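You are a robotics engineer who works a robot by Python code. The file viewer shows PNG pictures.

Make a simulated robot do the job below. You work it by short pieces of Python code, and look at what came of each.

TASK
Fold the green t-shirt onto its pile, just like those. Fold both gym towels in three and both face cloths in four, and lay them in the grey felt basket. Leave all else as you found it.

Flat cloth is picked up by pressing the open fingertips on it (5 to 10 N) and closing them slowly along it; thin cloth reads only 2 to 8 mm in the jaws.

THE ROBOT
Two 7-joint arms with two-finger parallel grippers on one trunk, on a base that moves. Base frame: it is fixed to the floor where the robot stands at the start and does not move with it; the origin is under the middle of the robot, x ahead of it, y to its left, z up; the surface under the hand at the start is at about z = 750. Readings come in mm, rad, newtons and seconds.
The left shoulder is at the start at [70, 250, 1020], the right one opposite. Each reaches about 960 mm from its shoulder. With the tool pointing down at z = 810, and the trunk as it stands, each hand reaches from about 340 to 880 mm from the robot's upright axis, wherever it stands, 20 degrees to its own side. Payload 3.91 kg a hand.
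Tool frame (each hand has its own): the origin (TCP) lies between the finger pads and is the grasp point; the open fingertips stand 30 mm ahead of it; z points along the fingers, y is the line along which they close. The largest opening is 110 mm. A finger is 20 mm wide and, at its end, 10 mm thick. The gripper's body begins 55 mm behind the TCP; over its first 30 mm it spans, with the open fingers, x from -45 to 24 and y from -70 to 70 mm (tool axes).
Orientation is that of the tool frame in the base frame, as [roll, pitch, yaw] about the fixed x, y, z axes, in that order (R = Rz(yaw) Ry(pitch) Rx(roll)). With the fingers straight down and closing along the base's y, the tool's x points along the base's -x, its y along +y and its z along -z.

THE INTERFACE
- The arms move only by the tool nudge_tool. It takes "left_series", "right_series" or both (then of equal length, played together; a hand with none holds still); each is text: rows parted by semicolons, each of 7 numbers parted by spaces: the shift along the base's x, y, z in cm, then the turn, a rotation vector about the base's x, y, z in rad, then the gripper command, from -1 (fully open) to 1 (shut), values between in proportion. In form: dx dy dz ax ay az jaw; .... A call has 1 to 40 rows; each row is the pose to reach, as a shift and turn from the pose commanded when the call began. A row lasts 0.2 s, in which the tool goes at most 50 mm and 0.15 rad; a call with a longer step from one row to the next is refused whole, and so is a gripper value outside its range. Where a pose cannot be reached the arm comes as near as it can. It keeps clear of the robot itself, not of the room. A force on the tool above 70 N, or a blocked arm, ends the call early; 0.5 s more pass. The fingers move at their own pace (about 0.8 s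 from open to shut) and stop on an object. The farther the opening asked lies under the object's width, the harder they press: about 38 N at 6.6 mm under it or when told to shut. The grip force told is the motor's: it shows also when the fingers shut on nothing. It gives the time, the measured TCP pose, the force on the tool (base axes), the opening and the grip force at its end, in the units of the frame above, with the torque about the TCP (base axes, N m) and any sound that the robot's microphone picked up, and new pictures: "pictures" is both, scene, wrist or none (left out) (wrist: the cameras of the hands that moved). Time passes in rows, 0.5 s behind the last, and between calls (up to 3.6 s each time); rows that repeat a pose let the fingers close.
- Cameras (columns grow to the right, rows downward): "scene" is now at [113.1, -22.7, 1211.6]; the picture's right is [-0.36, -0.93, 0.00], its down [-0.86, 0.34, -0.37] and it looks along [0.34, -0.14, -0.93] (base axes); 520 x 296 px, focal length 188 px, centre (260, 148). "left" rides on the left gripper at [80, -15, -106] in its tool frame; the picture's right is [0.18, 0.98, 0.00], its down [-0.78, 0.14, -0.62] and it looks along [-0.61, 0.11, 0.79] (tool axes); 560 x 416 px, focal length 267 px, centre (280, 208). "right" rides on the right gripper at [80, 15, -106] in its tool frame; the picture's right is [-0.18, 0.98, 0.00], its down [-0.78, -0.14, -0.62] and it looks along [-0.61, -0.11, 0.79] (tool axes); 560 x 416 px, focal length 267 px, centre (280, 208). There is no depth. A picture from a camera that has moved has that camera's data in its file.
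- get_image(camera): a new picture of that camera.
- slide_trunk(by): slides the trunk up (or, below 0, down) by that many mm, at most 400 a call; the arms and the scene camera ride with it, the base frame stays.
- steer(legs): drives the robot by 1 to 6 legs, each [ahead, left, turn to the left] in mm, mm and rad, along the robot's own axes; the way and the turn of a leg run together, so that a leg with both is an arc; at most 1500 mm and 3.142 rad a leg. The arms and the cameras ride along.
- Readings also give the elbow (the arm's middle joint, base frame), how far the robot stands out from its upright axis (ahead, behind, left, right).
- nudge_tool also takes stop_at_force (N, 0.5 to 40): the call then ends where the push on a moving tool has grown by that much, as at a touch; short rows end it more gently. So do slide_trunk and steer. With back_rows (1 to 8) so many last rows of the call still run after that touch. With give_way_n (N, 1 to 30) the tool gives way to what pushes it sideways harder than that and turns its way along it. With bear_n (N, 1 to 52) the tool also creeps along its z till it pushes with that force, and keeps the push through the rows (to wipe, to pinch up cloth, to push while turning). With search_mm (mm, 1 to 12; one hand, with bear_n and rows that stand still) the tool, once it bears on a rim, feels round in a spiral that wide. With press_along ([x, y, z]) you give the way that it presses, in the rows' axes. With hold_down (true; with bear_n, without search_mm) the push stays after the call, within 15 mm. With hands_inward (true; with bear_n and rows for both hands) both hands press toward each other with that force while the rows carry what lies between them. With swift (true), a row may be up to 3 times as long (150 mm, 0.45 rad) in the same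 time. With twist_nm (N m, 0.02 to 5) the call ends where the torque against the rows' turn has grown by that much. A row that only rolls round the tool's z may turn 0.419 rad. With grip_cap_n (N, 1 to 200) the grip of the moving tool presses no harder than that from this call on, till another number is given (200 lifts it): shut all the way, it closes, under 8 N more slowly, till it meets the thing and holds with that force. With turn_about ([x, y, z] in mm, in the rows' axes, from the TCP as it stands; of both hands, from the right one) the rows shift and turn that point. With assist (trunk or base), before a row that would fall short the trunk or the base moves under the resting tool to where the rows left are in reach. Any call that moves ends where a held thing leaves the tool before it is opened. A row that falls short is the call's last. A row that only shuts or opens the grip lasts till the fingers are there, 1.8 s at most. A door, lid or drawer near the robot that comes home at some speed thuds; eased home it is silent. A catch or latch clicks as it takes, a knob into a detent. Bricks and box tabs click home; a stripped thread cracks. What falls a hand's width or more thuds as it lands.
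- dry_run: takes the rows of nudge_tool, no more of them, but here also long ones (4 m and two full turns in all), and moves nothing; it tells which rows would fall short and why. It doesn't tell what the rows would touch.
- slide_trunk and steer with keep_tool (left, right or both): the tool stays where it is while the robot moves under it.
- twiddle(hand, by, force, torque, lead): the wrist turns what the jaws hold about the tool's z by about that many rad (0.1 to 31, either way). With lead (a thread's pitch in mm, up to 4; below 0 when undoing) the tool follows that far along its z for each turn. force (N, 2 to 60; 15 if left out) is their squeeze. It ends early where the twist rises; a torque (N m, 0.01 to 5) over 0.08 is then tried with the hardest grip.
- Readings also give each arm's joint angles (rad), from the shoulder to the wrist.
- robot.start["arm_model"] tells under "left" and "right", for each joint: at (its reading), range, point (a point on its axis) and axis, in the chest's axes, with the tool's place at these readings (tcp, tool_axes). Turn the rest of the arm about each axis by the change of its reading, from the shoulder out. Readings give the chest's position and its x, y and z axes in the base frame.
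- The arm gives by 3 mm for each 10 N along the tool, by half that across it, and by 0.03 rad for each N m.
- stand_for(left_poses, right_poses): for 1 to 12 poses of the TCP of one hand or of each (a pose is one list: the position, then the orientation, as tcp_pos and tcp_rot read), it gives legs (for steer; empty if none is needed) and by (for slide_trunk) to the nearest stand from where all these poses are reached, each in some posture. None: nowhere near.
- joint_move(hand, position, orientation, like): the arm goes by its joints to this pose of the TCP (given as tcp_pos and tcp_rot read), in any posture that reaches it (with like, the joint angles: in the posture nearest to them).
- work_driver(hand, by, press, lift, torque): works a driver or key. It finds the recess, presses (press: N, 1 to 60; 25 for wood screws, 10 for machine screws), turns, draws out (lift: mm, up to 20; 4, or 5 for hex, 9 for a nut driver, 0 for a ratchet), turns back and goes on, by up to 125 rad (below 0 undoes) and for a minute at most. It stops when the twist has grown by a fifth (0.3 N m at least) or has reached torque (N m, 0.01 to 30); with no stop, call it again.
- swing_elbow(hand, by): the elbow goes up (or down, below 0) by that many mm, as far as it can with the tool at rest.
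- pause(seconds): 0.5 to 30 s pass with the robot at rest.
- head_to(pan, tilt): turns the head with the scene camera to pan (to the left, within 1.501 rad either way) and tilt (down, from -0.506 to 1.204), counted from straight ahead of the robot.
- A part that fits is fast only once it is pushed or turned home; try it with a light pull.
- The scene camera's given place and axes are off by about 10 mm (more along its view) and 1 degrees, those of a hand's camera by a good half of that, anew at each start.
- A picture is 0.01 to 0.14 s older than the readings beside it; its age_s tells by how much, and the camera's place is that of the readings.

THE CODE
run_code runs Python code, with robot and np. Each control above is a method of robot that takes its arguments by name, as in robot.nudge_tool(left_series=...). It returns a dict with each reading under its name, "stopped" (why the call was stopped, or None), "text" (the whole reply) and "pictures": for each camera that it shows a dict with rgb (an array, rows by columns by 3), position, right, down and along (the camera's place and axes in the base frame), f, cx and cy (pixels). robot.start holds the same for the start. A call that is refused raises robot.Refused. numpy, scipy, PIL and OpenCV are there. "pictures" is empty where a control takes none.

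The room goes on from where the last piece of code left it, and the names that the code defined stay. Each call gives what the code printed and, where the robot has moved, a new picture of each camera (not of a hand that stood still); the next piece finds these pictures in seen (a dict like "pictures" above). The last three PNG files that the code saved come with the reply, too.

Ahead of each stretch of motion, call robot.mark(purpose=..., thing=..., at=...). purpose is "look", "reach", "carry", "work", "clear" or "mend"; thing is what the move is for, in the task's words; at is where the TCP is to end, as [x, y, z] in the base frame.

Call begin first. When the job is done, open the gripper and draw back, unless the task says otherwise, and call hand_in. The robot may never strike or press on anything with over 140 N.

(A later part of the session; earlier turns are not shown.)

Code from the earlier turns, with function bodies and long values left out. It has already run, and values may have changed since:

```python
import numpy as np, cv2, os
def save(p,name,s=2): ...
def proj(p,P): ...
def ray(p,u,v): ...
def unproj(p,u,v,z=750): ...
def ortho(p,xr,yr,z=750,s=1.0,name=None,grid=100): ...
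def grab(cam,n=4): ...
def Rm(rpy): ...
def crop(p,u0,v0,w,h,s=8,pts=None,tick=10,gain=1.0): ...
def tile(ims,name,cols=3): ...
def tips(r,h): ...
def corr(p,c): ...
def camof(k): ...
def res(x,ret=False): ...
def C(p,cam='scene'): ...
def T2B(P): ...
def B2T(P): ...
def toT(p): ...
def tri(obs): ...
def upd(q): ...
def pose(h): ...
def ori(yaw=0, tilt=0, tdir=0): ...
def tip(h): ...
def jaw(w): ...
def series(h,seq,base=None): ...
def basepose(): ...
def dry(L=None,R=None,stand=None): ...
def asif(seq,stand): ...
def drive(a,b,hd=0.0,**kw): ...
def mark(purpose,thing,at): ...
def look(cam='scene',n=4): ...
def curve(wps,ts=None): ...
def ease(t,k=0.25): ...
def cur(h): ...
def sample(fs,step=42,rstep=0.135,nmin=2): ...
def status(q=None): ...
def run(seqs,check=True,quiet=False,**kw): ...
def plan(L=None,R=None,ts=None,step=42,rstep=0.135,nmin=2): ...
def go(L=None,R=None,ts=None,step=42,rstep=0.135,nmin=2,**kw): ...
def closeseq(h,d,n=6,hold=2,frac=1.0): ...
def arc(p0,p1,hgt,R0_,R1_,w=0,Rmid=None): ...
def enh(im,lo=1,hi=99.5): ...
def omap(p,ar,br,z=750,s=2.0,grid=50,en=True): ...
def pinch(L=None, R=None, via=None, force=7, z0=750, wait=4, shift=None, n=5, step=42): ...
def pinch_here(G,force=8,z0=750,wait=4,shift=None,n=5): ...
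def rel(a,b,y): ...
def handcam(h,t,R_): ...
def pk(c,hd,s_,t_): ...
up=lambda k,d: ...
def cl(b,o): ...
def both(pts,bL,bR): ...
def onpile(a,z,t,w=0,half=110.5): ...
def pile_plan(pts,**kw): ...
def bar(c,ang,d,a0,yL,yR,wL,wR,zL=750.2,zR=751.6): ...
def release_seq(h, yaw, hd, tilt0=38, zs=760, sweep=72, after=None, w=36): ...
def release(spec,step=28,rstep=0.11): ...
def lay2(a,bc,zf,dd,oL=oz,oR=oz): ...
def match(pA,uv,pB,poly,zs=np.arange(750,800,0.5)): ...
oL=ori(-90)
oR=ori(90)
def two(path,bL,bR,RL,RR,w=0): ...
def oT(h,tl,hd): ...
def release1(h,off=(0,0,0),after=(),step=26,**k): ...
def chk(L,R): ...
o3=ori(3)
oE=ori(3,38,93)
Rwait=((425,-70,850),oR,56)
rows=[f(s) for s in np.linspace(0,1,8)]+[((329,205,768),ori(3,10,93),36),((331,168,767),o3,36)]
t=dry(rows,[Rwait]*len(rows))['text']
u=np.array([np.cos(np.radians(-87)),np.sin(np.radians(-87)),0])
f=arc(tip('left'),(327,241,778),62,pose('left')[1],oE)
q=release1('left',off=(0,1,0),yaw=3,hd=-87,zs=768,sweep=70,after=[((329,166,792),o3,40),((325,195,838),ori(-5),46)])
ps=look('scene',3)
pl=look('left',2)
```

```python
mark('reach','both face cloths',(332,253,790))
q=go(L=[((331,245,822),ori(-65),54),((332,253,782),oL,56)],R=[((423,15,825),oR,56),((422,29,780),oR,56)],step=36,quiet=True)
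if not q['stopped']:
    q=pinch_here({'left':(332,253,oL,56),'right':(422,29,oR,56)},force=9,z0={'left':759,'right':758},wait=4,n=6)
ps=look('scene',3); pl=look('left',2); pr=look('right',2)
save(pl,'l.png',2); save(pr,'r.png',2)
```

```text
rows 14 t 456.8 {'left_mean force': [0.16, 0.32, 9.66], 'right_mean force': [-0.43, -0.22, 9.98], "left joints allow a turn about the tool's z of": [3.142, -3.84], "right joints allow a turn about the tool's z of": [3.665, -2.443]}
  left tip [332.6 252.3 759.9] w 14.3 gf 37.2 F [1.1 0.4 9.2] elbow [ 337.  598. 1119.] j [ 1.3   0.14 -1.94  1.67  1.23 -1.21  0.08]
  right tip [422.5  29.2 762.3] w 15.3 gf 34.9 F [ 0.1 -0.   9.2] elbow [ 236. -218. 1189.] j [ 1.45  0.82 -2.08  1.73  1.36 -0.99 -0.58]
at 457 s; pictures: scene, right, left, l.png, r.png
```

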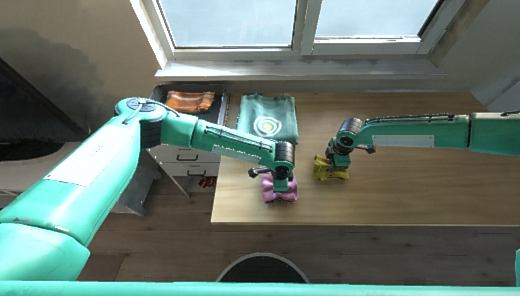

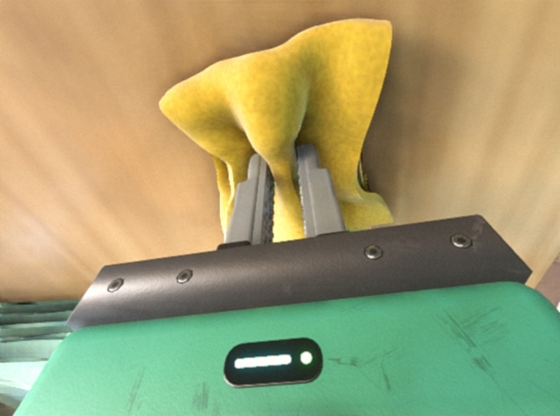

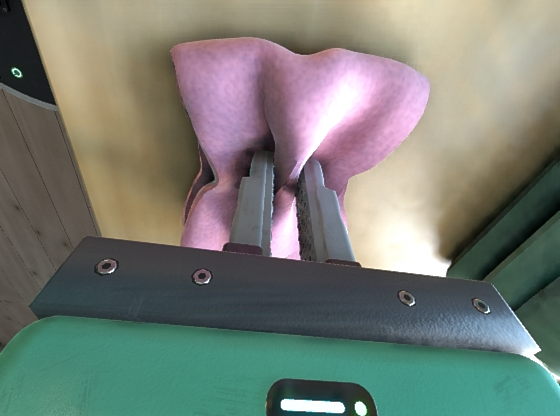

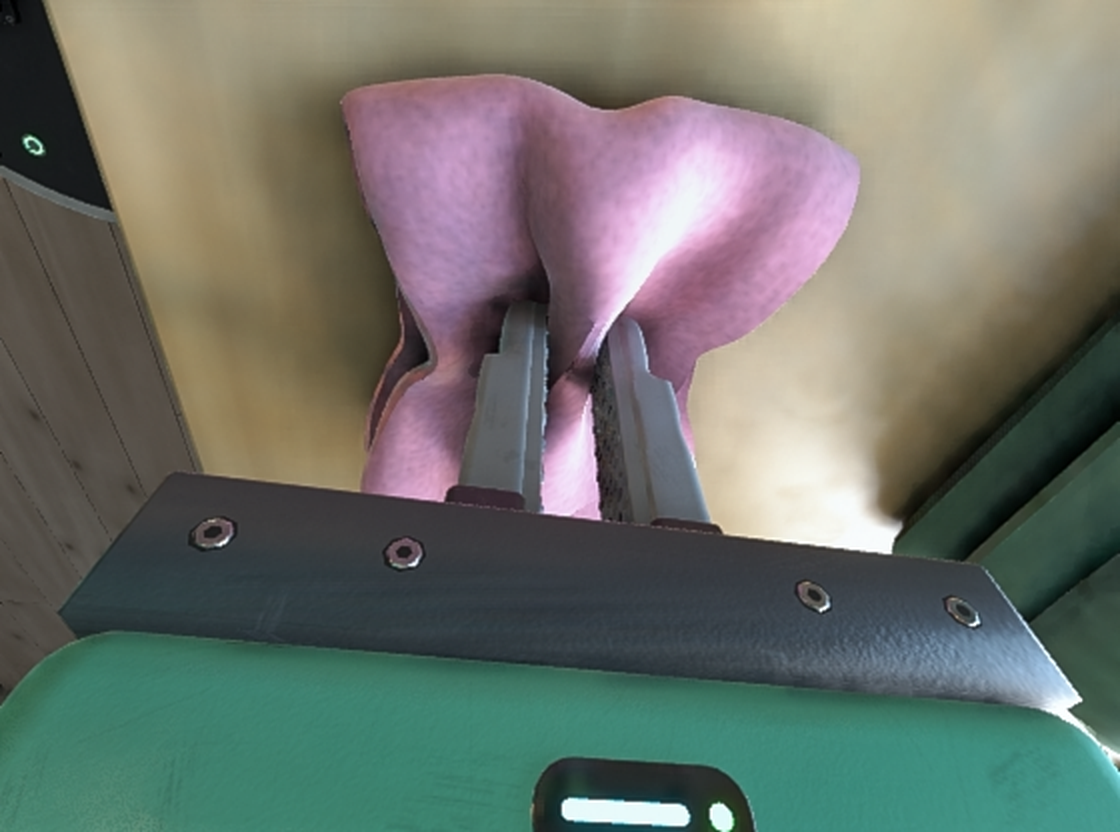

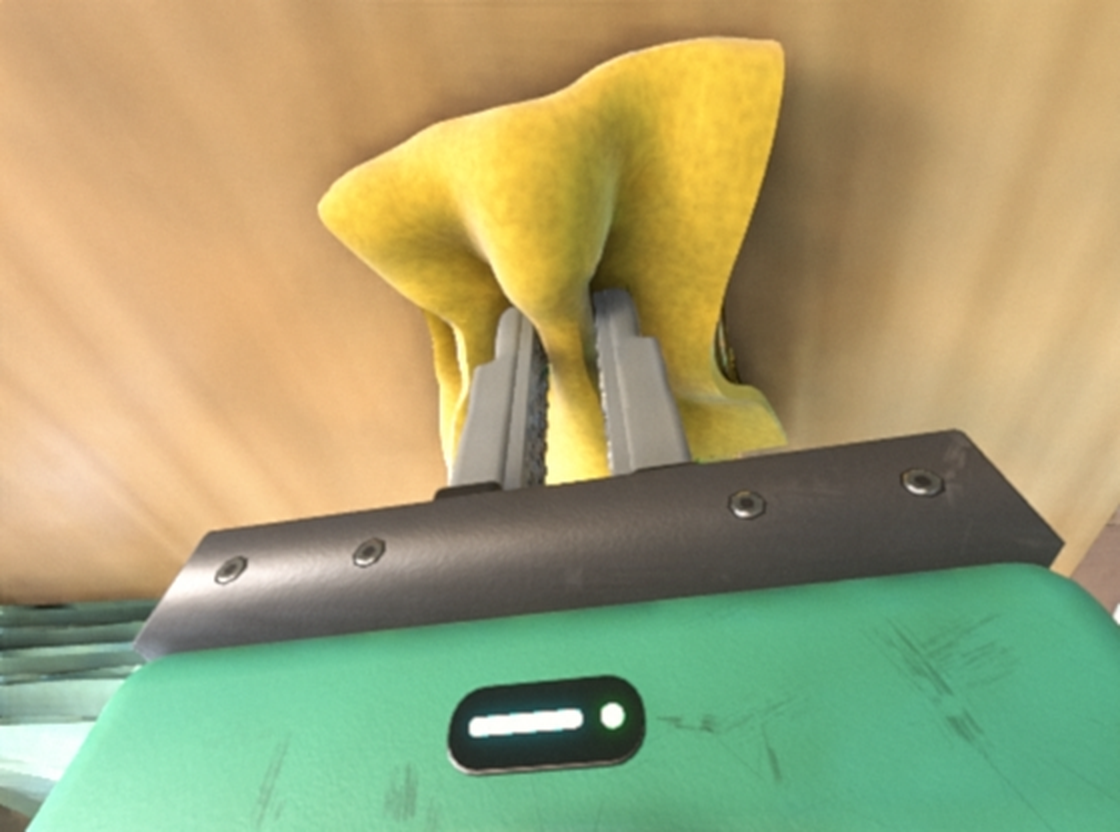

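```python
mark('carry','both face cloths',(420,392,945))
q=go(L=[((334,256,805),oL,0),((370,320,885),oL,0),((420,392,915),oL,0)],R=[((421,33,807),oR,0),((415,120,888),oR,0),((420,222,915),oR,0)],ts=[0,0.2,0.62,1],step=32)
ps=look('scene',3); pl=look('left',2); pr=look('right',2)
save(ps,'s.png',3)
```

```text
rows 14 t 460.7 {"left joints allow a turn about the tool's z of": [2.618, -3.316], "right joints allow a turn about the tool's z of": [3.142, -2.618]}
  left tip [419.9 392.6 911.7] w 13.3 gf 34.7 F [ 0.3 -0.4 -0.4] elbow [ 315.  738. 1220.] j [ 1.55  0.51 -1.8   1.83  1.48 -1.34 -0.23]
  right tip [419.3 221.2 911.9] w 14.3 gf 31.7 F [-0.1  0.3  0.1] elbow [ 313. -114. 1251.] j [ 1.64  0.5  -1.92  1.84  1.54 -1.25 -0.24]
at 461 s; pictures: scene, right, left, s.png
```

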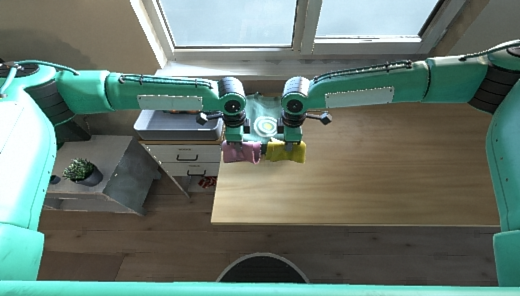

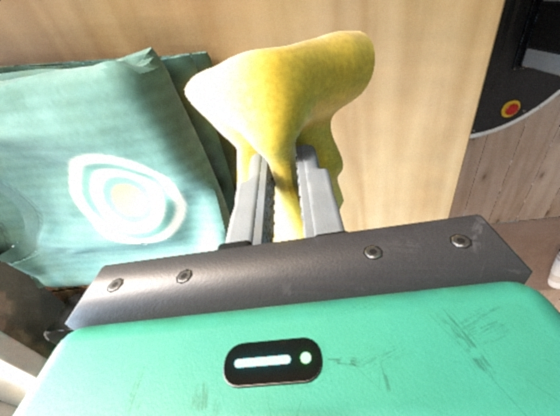

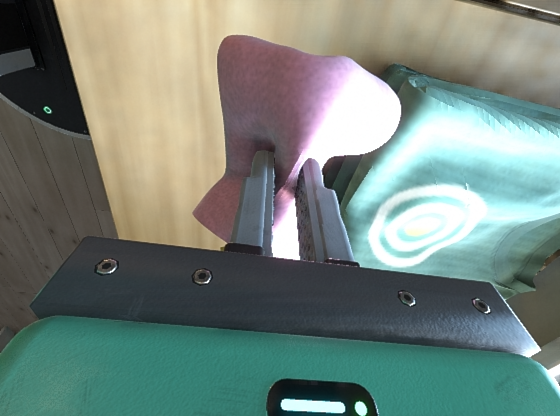

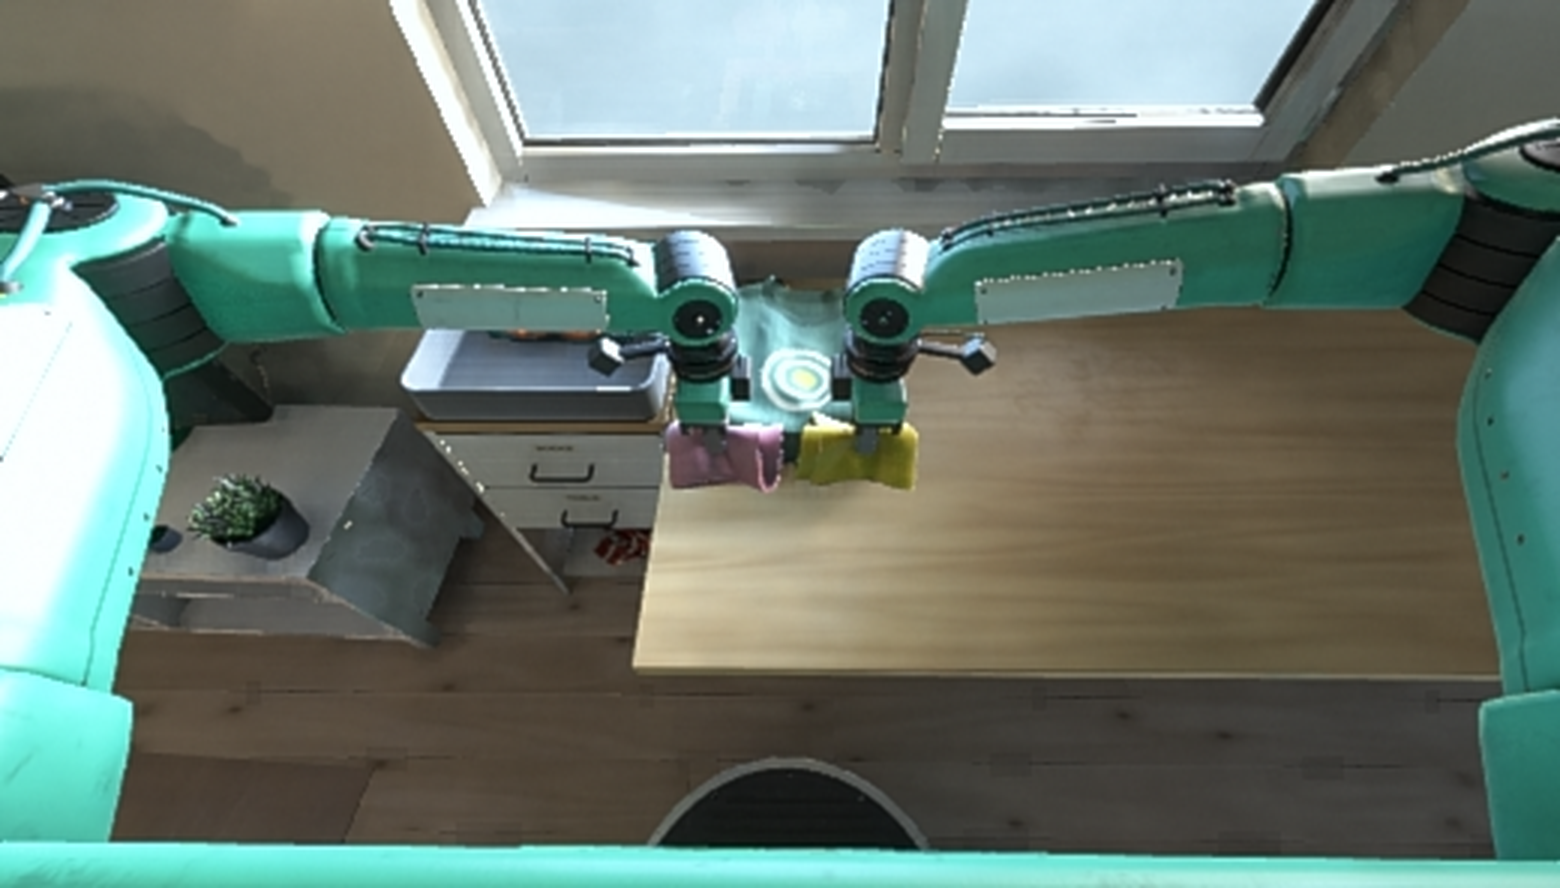

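```python
mark('carry','both face cloths',(620,785,945))
q=drive(85,700,0); status()
ps=look('scene',3); pl=look('left',2); pr=look('right',2)
save(ps,'s.png',3)
tile([omap(p,(540,920),(480,920),z=756,s=1.4) for p in (ps,pl,pr)],'m.png',3)
```

```text
drive None [ 82.34  709.836   0.002]
  left tip [615.8 793.5 911.2] w 13.3 gf 34.5 F [ 0.1 -0.1  0. ] elbow [ 508. 1138. 1220.] j [ 1.55  0.51 -1.8   1.83  1.48 -1.34 -0.23]
  right tip [616.  622.2 911.7] w 14.3 gf 32.3 F [-0.1  0.3  0. ] elbow [ 512.  285. 1251.] j [ 1.64  0.5  -1.92  1.84  1.54 -1.25 -0.24]
at 464 s; pictures: scene, right, left, s.png, m.png
```

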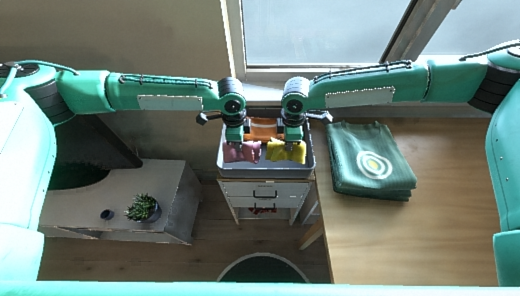

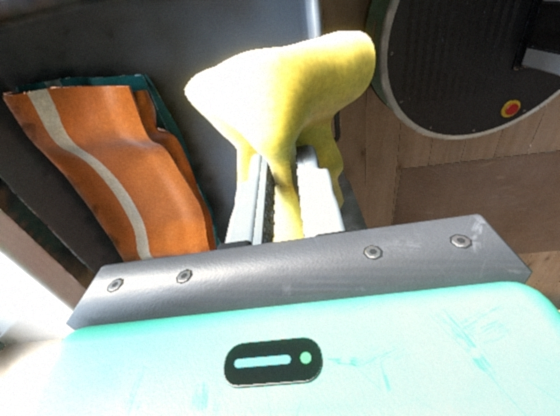

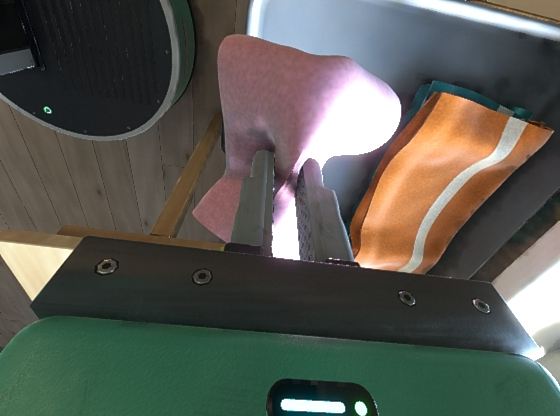

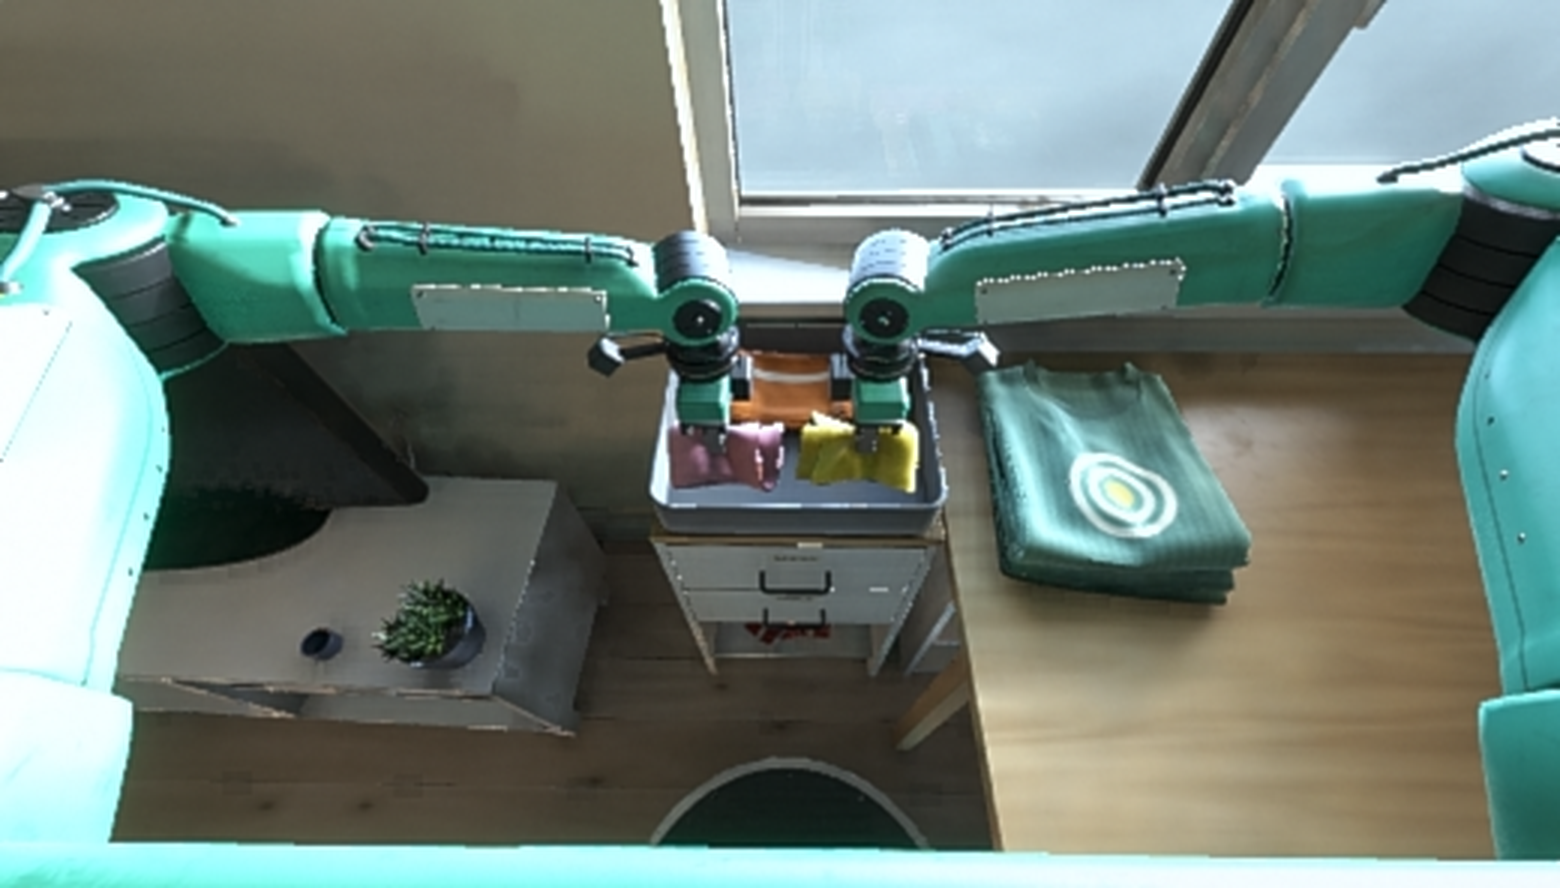

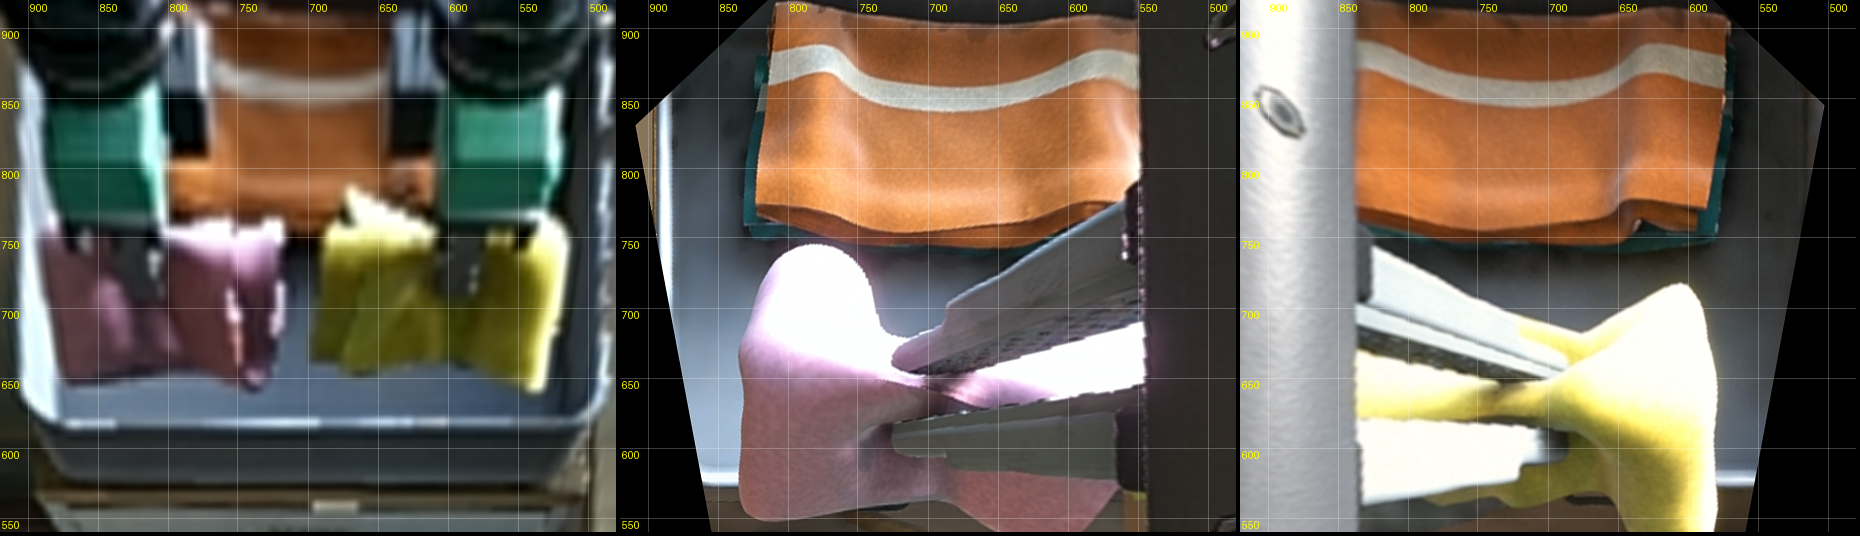

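```python
A=664; bL,bR=787,615
mark('carry','both face cloths',(A,bL,795))
q=go(L=[((655,789,880),oL,0),((A,bL,830),oL,0),((A,bL,780),oL,0)],R=[((655,617,880),oR,0),((A,bR,830),oR,0),((A,bR,780),oR,0)],step=26,quiet=True)
print(q['stopped'])
if not q['stopped']:
    s={}
    for h,b,o in(('left',bL,oL),('right',bR,oR)):
        s[h]=[((A,b,773),o,0),((A,b,769),o,0)]+[((A,b,767),o,0)]*3+[((A,b,767),o,w) for w in(20,28,36,44,52,59,59)]
    q=run(s,bear_n=5)
ps=look('scene',3); pl=look('left',2); pr=look('right',2)
save(pl,'l.png',2); save(pr,'r.png',2)
```

```text
None
rows 12 t 469.9 {'left_mean force': [0.14, -0.31, 3.34], 'right_mean force': [-0.37, -0.02, 3.61], "left joints allow a turn about the tool's z of": [2.618, -3.491], "right joints allow a turn about the tool's z of": [3.491, -2.618]}
  left tip [663.5 786.7 767. ] w 59.2 gf 0.1 F [-0.2 -0.2  3.7] elbow [ 515. 1095. 1139.] j [ 1.33  0.39 -1.88  1.5   1.35 -1.16 -0.38]
  right tip [664.  614.4 769.2] w 58.5 gf 0.0 F [0.3 0.2 2.9] elbow [ 520.  319. 1166.] j [ 1.41  0.4  -1.99  1.52  1.43 -1.09 -0.37]
at 471 s; pictures: scene, right, left, l.png, r.png
```

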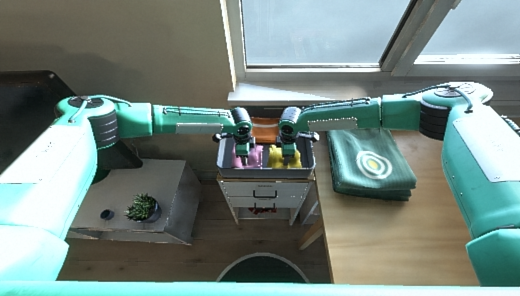

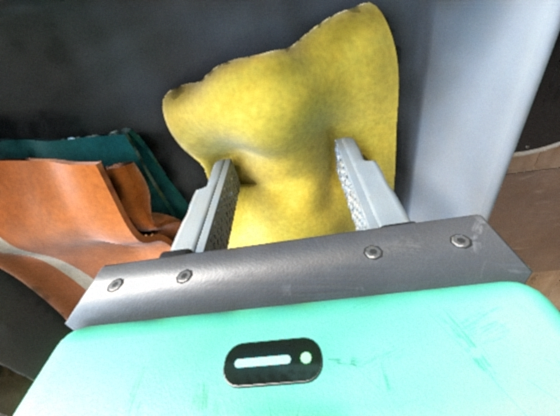

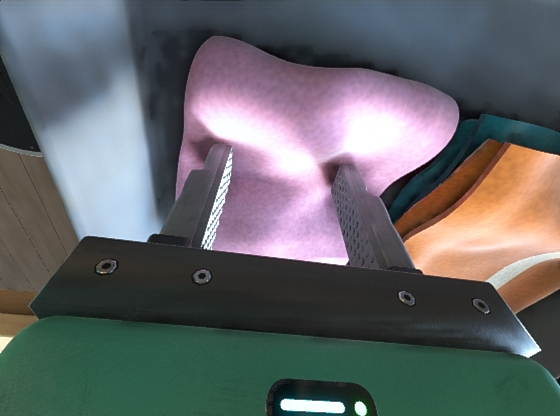

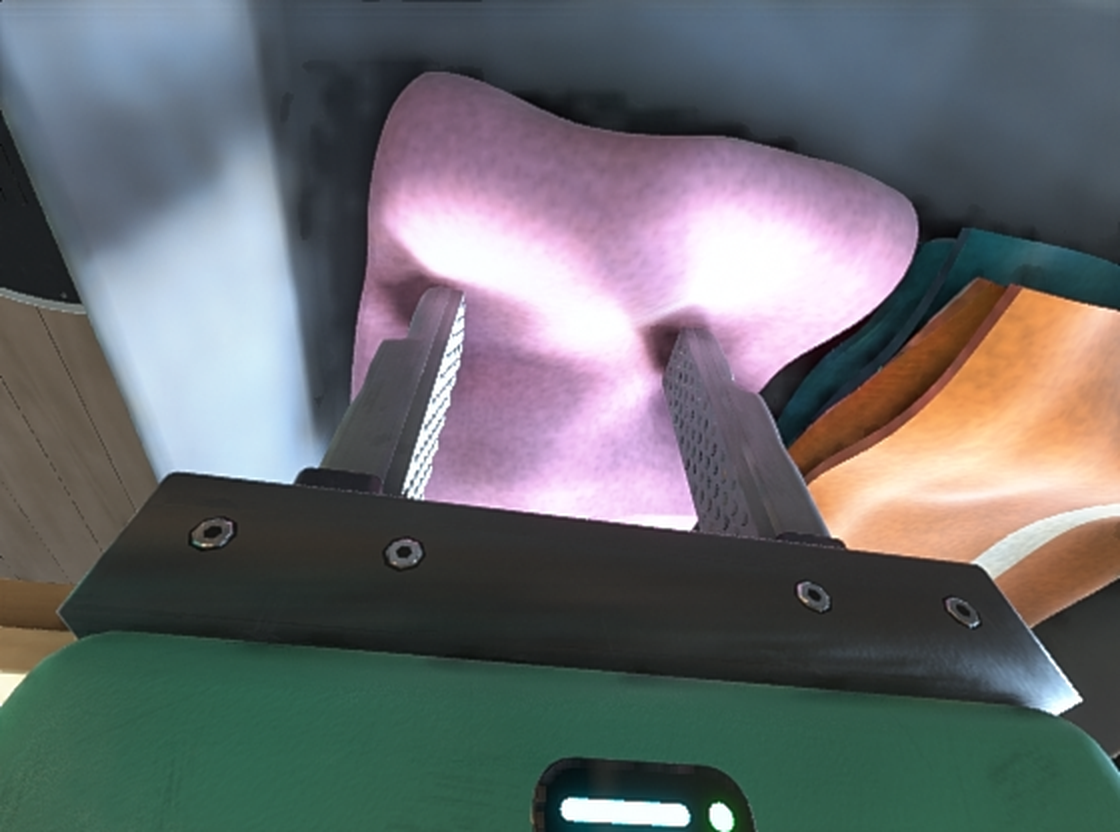

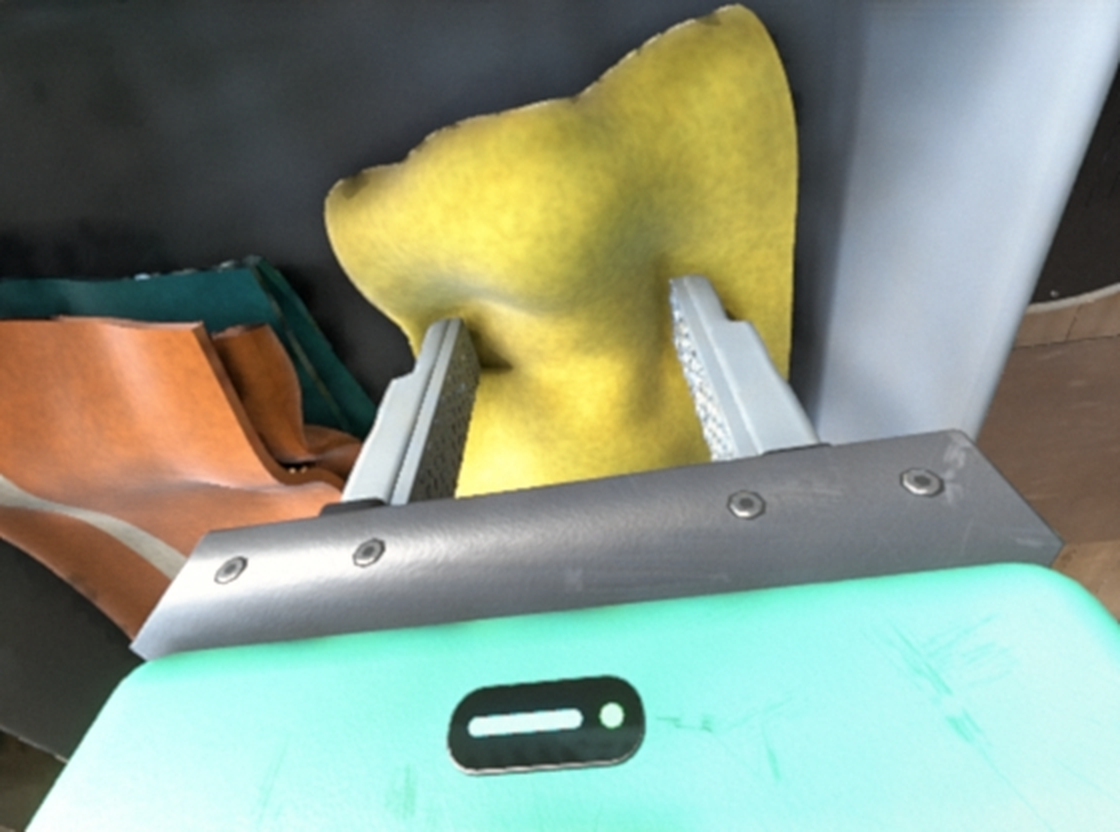

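```python
mark('clear','both face cloths',(690,800,905))
q=go(L=[((A,bL,800),oL,59),((690,800,875),oL,59)],R=[((A,bR,802),oR,59),((690,602,875),oR,59)],step=30)
ps=look('scene',4); pl=look('left',3); pr=look('right',3)
save(pl,'l.png',2); save(pr,'r.png',2)
tile([omap(p,(560,800),(510,890),z=765,s=1.7) for p in (ps,pl,pr)],'m.png',3)
```

```text
rows 6 t 473.2 {"left joints allow a turn about the tool's z of": [2.443, -3.491], "right joints allow a turn about the tool's z of": [3.491, -2.443]}
  left tip [690.1 800.1 874.2] w 59.2 gf 0.0 F [ 0.3 -0.4 -0.3] elbow [ 518. 1114. 1197.] j [ 1.48  0.44 -1.8   1.56  1.49 -1.3  -0.44]
  right tip [690.5 602.3 874.3] w 58.8 gf 0.0 F [-0.2  0.2  0.4] elbow [ 517.  299. 1224.] j [ 1.56  0.47 -1.92  1.58  1.56 -1.23 -0.45]
at 473 s; pictures: scene, right, left, l.png, r.png, m.png
```

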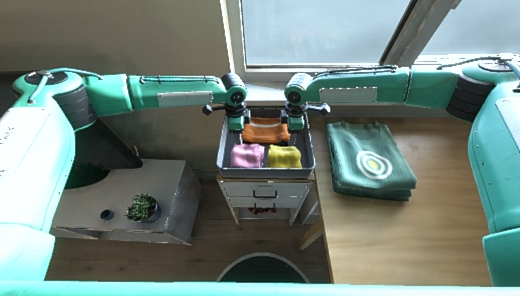

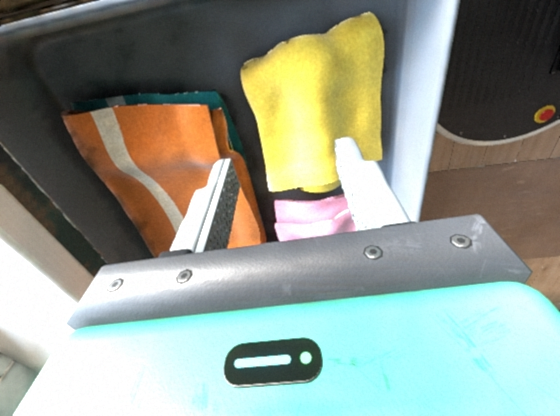

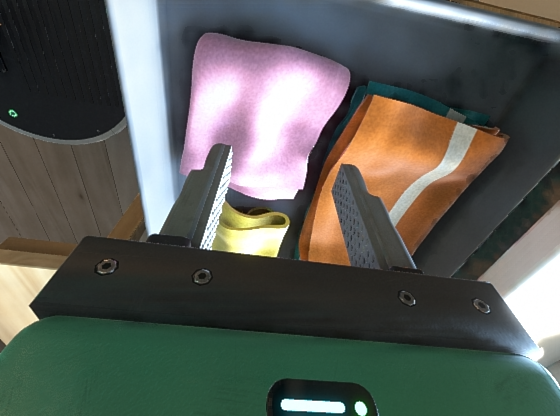

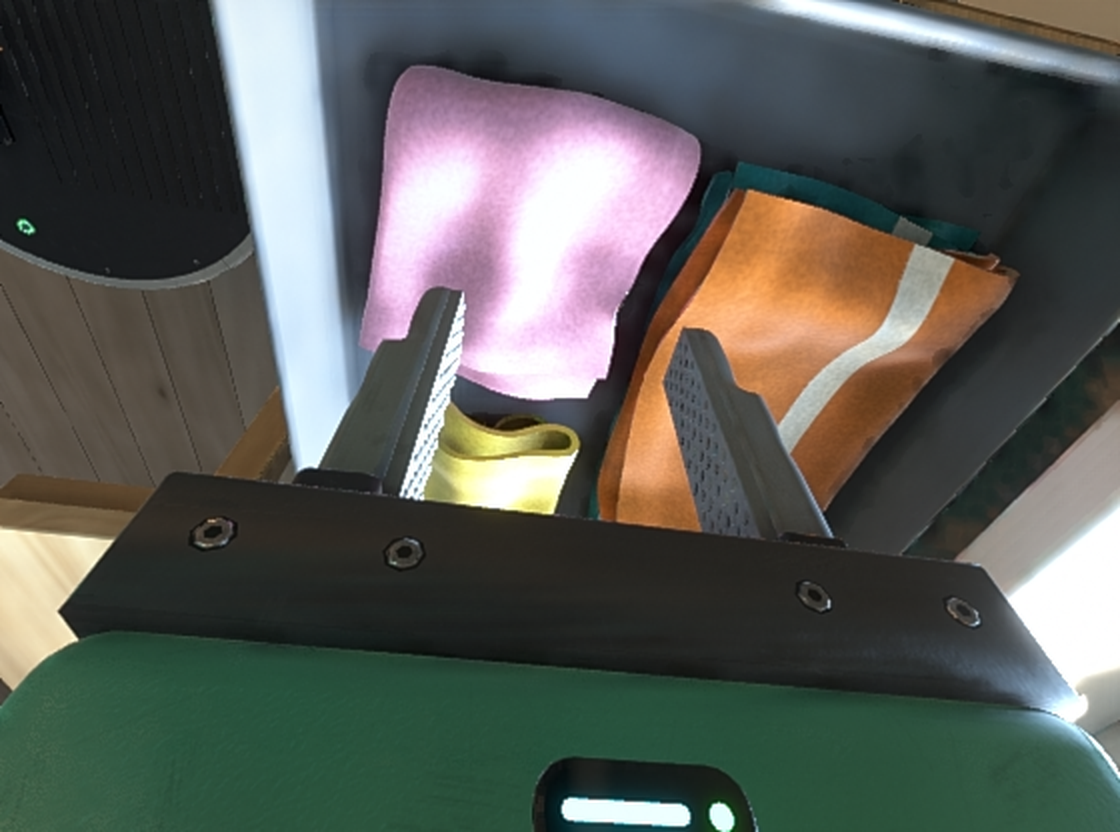

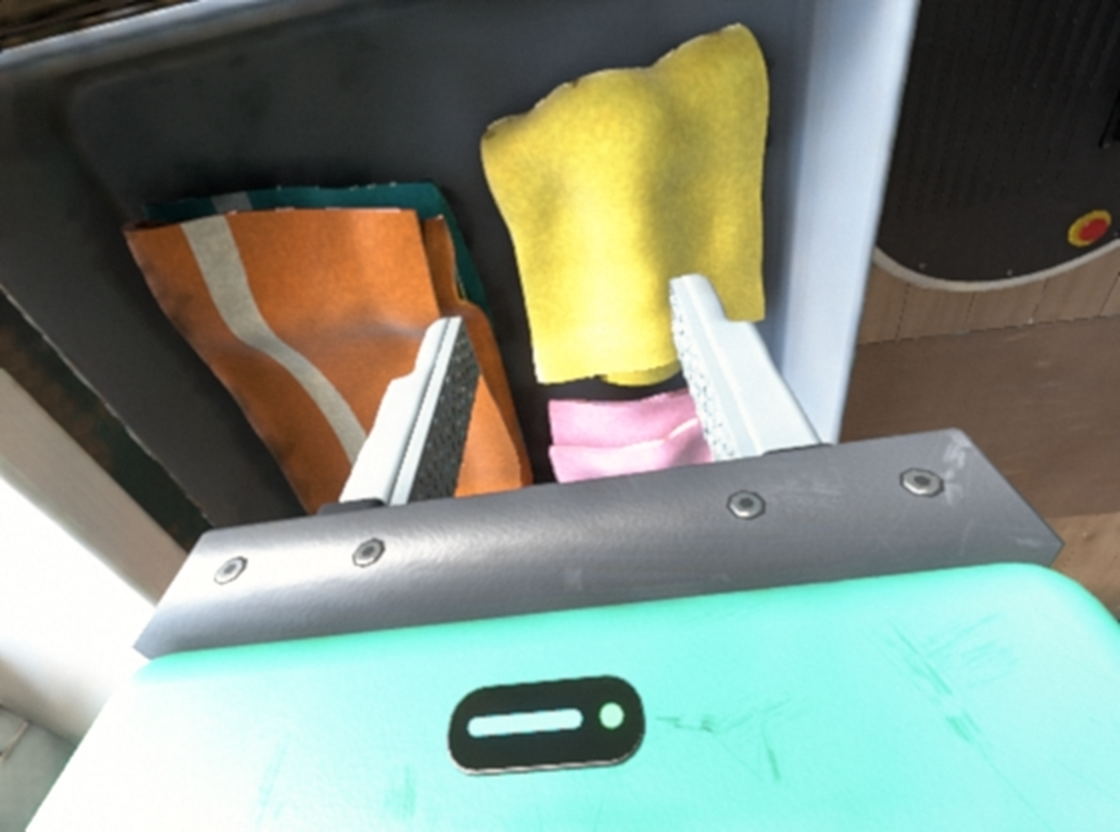

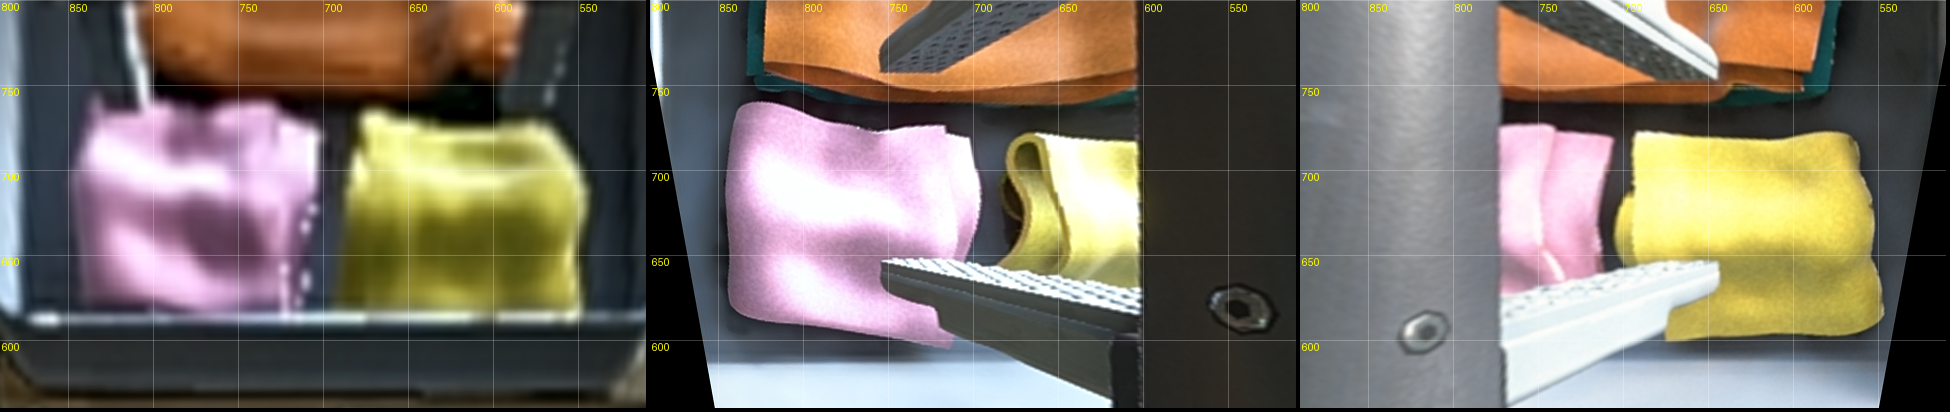

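```python
pl=look('left',8); pr=look('right',8); ps=look('scene',8)
def gcrop(p,u0,v0,w,h,s,g=0.7):
    q=dict(p); q['rgb']=(255*(np.clip(np.asarray(p['rgb']).astype(float),0,255)/255)**g)
    return crop(q,u0,v0,w,h,s=s)
tile([gcrop(pl,205,170,110,90,8,0.75),gcrop(pr,255,160,110,90,8,1.0)],'a.png',2)
tile([gcrop(ps,222,112,90,64,14,0.8)],'b.png',1)
```

```text
at 473 s; pictures: a.png, b.png
```

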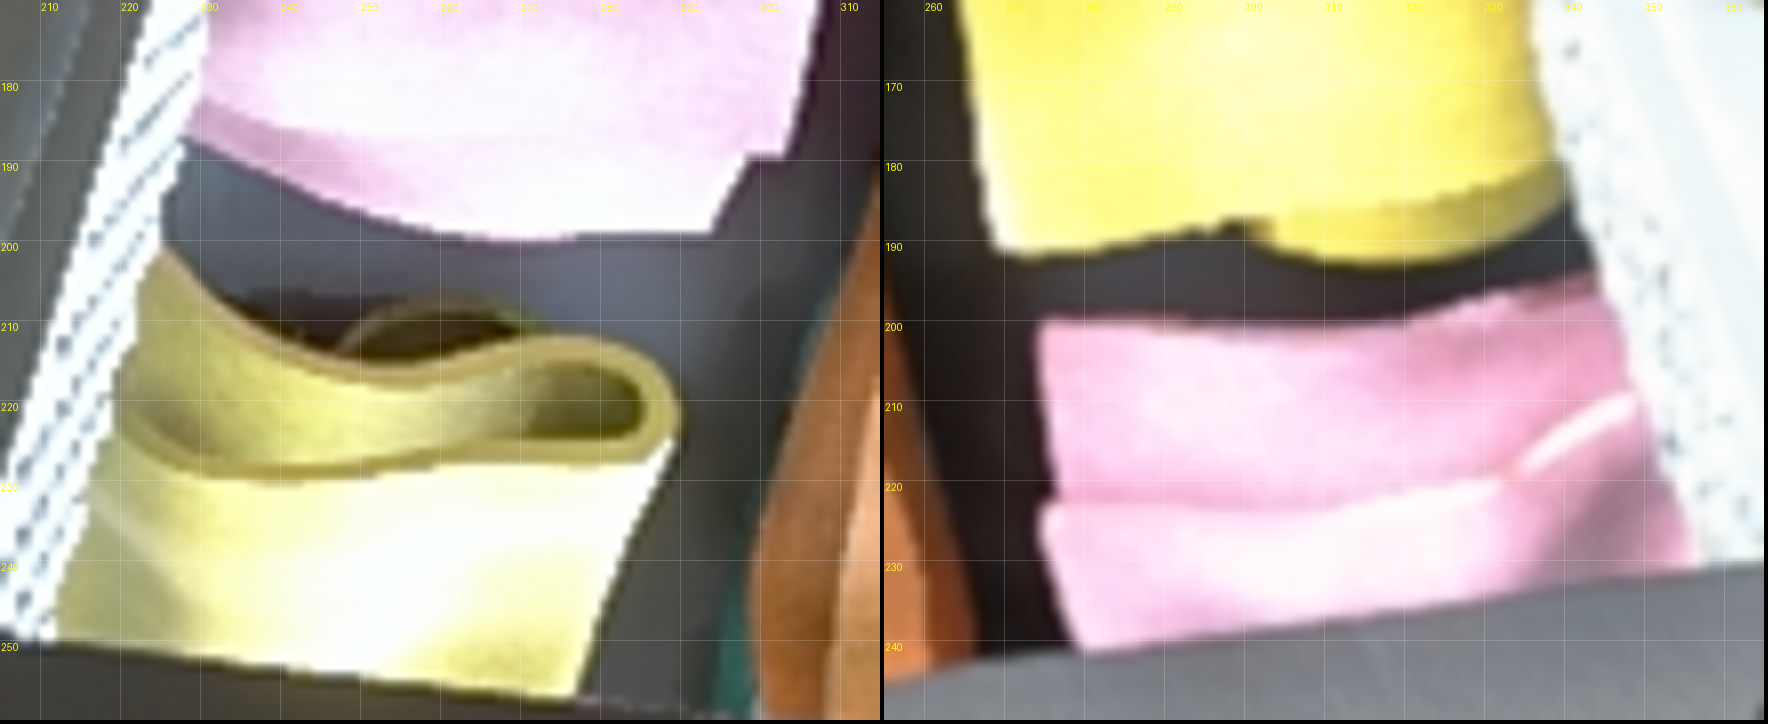

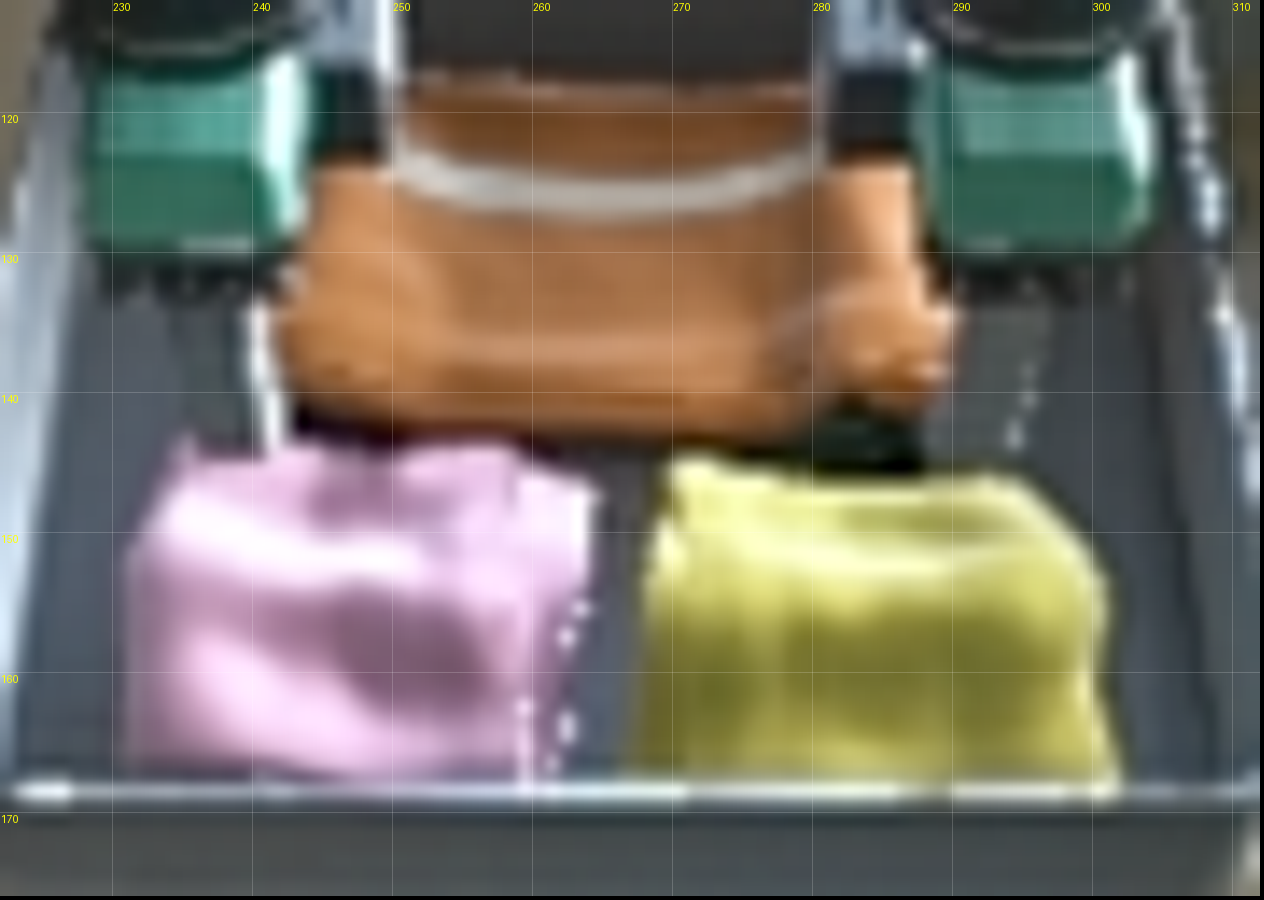

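```python
print(pl['position'],pr['position'])
polyY=[(269,191.5),(280,191),(290,189),(300,187),(310,186),(320,185),(330,183),(338,180)]
for uv in [(284,226),(270,226),(260,227),(250,228),(240,229),(230,228),(222,224)]: print('Ytop',uv,match(pl,uv,pr,polyY,np.arange(750,820,.5)))
polyY2=[(300,189),(306,191.5),(316,193),(326,191.5),(335,188.5),(340,185)]
for uv in [(258,215),(250,216),(240,213),(232,208),(226,202)]: print('Y2',uv,match(pl,uv,pr,polyY2,np.arange(750,820,.5)))
for uv in [(247,213),(254,209),(262,207),(272,211)]: print('loop',[np.round(unproj(pl,*uv,z)) for z in (756,765)])
print('Pcorner2',tri([(pl,(294,199)),(pr,(274.5,200))]))
print('Pcorner1',tri([(pl,(303,189.5)),(pr,(275,223))]))
polyP=[(294,199),(275,200),(262,199),(250,196),(240,192),(228,186)]
for uv in [(290,200),(305,200),(320,199),(335,196),(343,194)]: print('P2',uv,match(pr,uv,pl,polyP,np.arange(750,820,.5)))
```

```text
[ 674.786  873.161 1005.846] [ 680.508  527.352 1012.964]
Ytop (284, 226) (np.float64(0.2), array([713., 679., 786.]))
Ytop (270, 226) (np.float64(0.1), array([697., 678., 788.]))
Ytop (260, 227) (np.float64(0.2), array([686., 677., 790.]))
Ytop (250, 228) (np.float64(0.1), array([676., 676., 792.]))
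Ytop (240, 229) (np.float64(0.2), array([665., 674., 795.]))
Ytop (230, 228) (np.float64(0.1), array([655., 673., 794.]))
Ytop (222, 224) (np.float64(4.1), array([646., 675., 792.]))
Y2 (258, 215) (np.float64(0.2), array([682., 687., 783.]))
Y2 (250, 216) (np.float64(0.2), array([674., 688., 787.]))
Y2 (240, 213) (np.float64(0.3), array([663., 689., 786.]))
Y2 (232, 208) (np.float64(0.3), array([654., 691., 782.]))
Y2 (226, 202) (np.float64(0.2), array([646., 692., 775.]))
loop [array([670., 665., 756.]), array([670., 673., 765.])]
loop [array([677., 673., 756.]), array([677., 680., 765.])]
loop [array([686., 678., 756.]), array([686., 685., 765.])]
loop [array([699., 674., 756.]), array([698., 681., 765.])]
Pcorner2 (array([719.071, 704.077, 766.99 ]), [[-0.1, -0.0], [-0.1, 0.0]])
Pcorner1 (array([722.945, 726.976, 780.427]), [[-0.3, -0.1], [-0.2, 0.1]])
P2 (290, 200) (np.float64(0.3), array([701., 703., 772.]))
P2 (305, 200) (np.float64(0.2), array([684., 704., 776.]))
P2 (320, 199) (np.float64(0.2), array([668., 706., 775.]))
P2 (335, 196) (np.float64(0.2), array([651., 708., 770.]))
P2 (343, 194) (np.float64(4.4), array([642., 709., 768.]))
at 473 s; pictures: none, as the robot has not moved
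```

```python
mark('look','both face cloths',(672,815,890))
q=go(L=[((675,805,862),ori(-90,18,-90),108)],R=[((655,597,862),ori(90,18,90),108)],step=30,nmin=5)
pl0,pr0=pl,pr
pl=look('left',8); pr=look('right',8)
save(pl,'l.png',2); save(pr,'r.png',2)
```

```text
rows 5 t 474.7 {"left joints allow a turn about the tool's z of": [2.269, -3.491], "right joints allow a turn about the tool's z of": [3.491, -2.443]}
  left tip [675.4 805.8 861.6] w 108.5 gf 0.0 F [-0.2 -0.2 -0.4] elbow [ 478. 1178. 1161.] j [ 1.36  0.62 -1.7   1.66  1.55 -1.06 -0.57]
  right tip [654.9 597.  860.8] w 107.8 gf 0.0 F [0.1 0.5 0.5] elbow [ 474.  226. 1194.] j [ 1.46  0.68 -1.85  1.74  1.59 -0.96 -0.54]
at 475 s; pictures: scene, right, left, l.png, r.png
```

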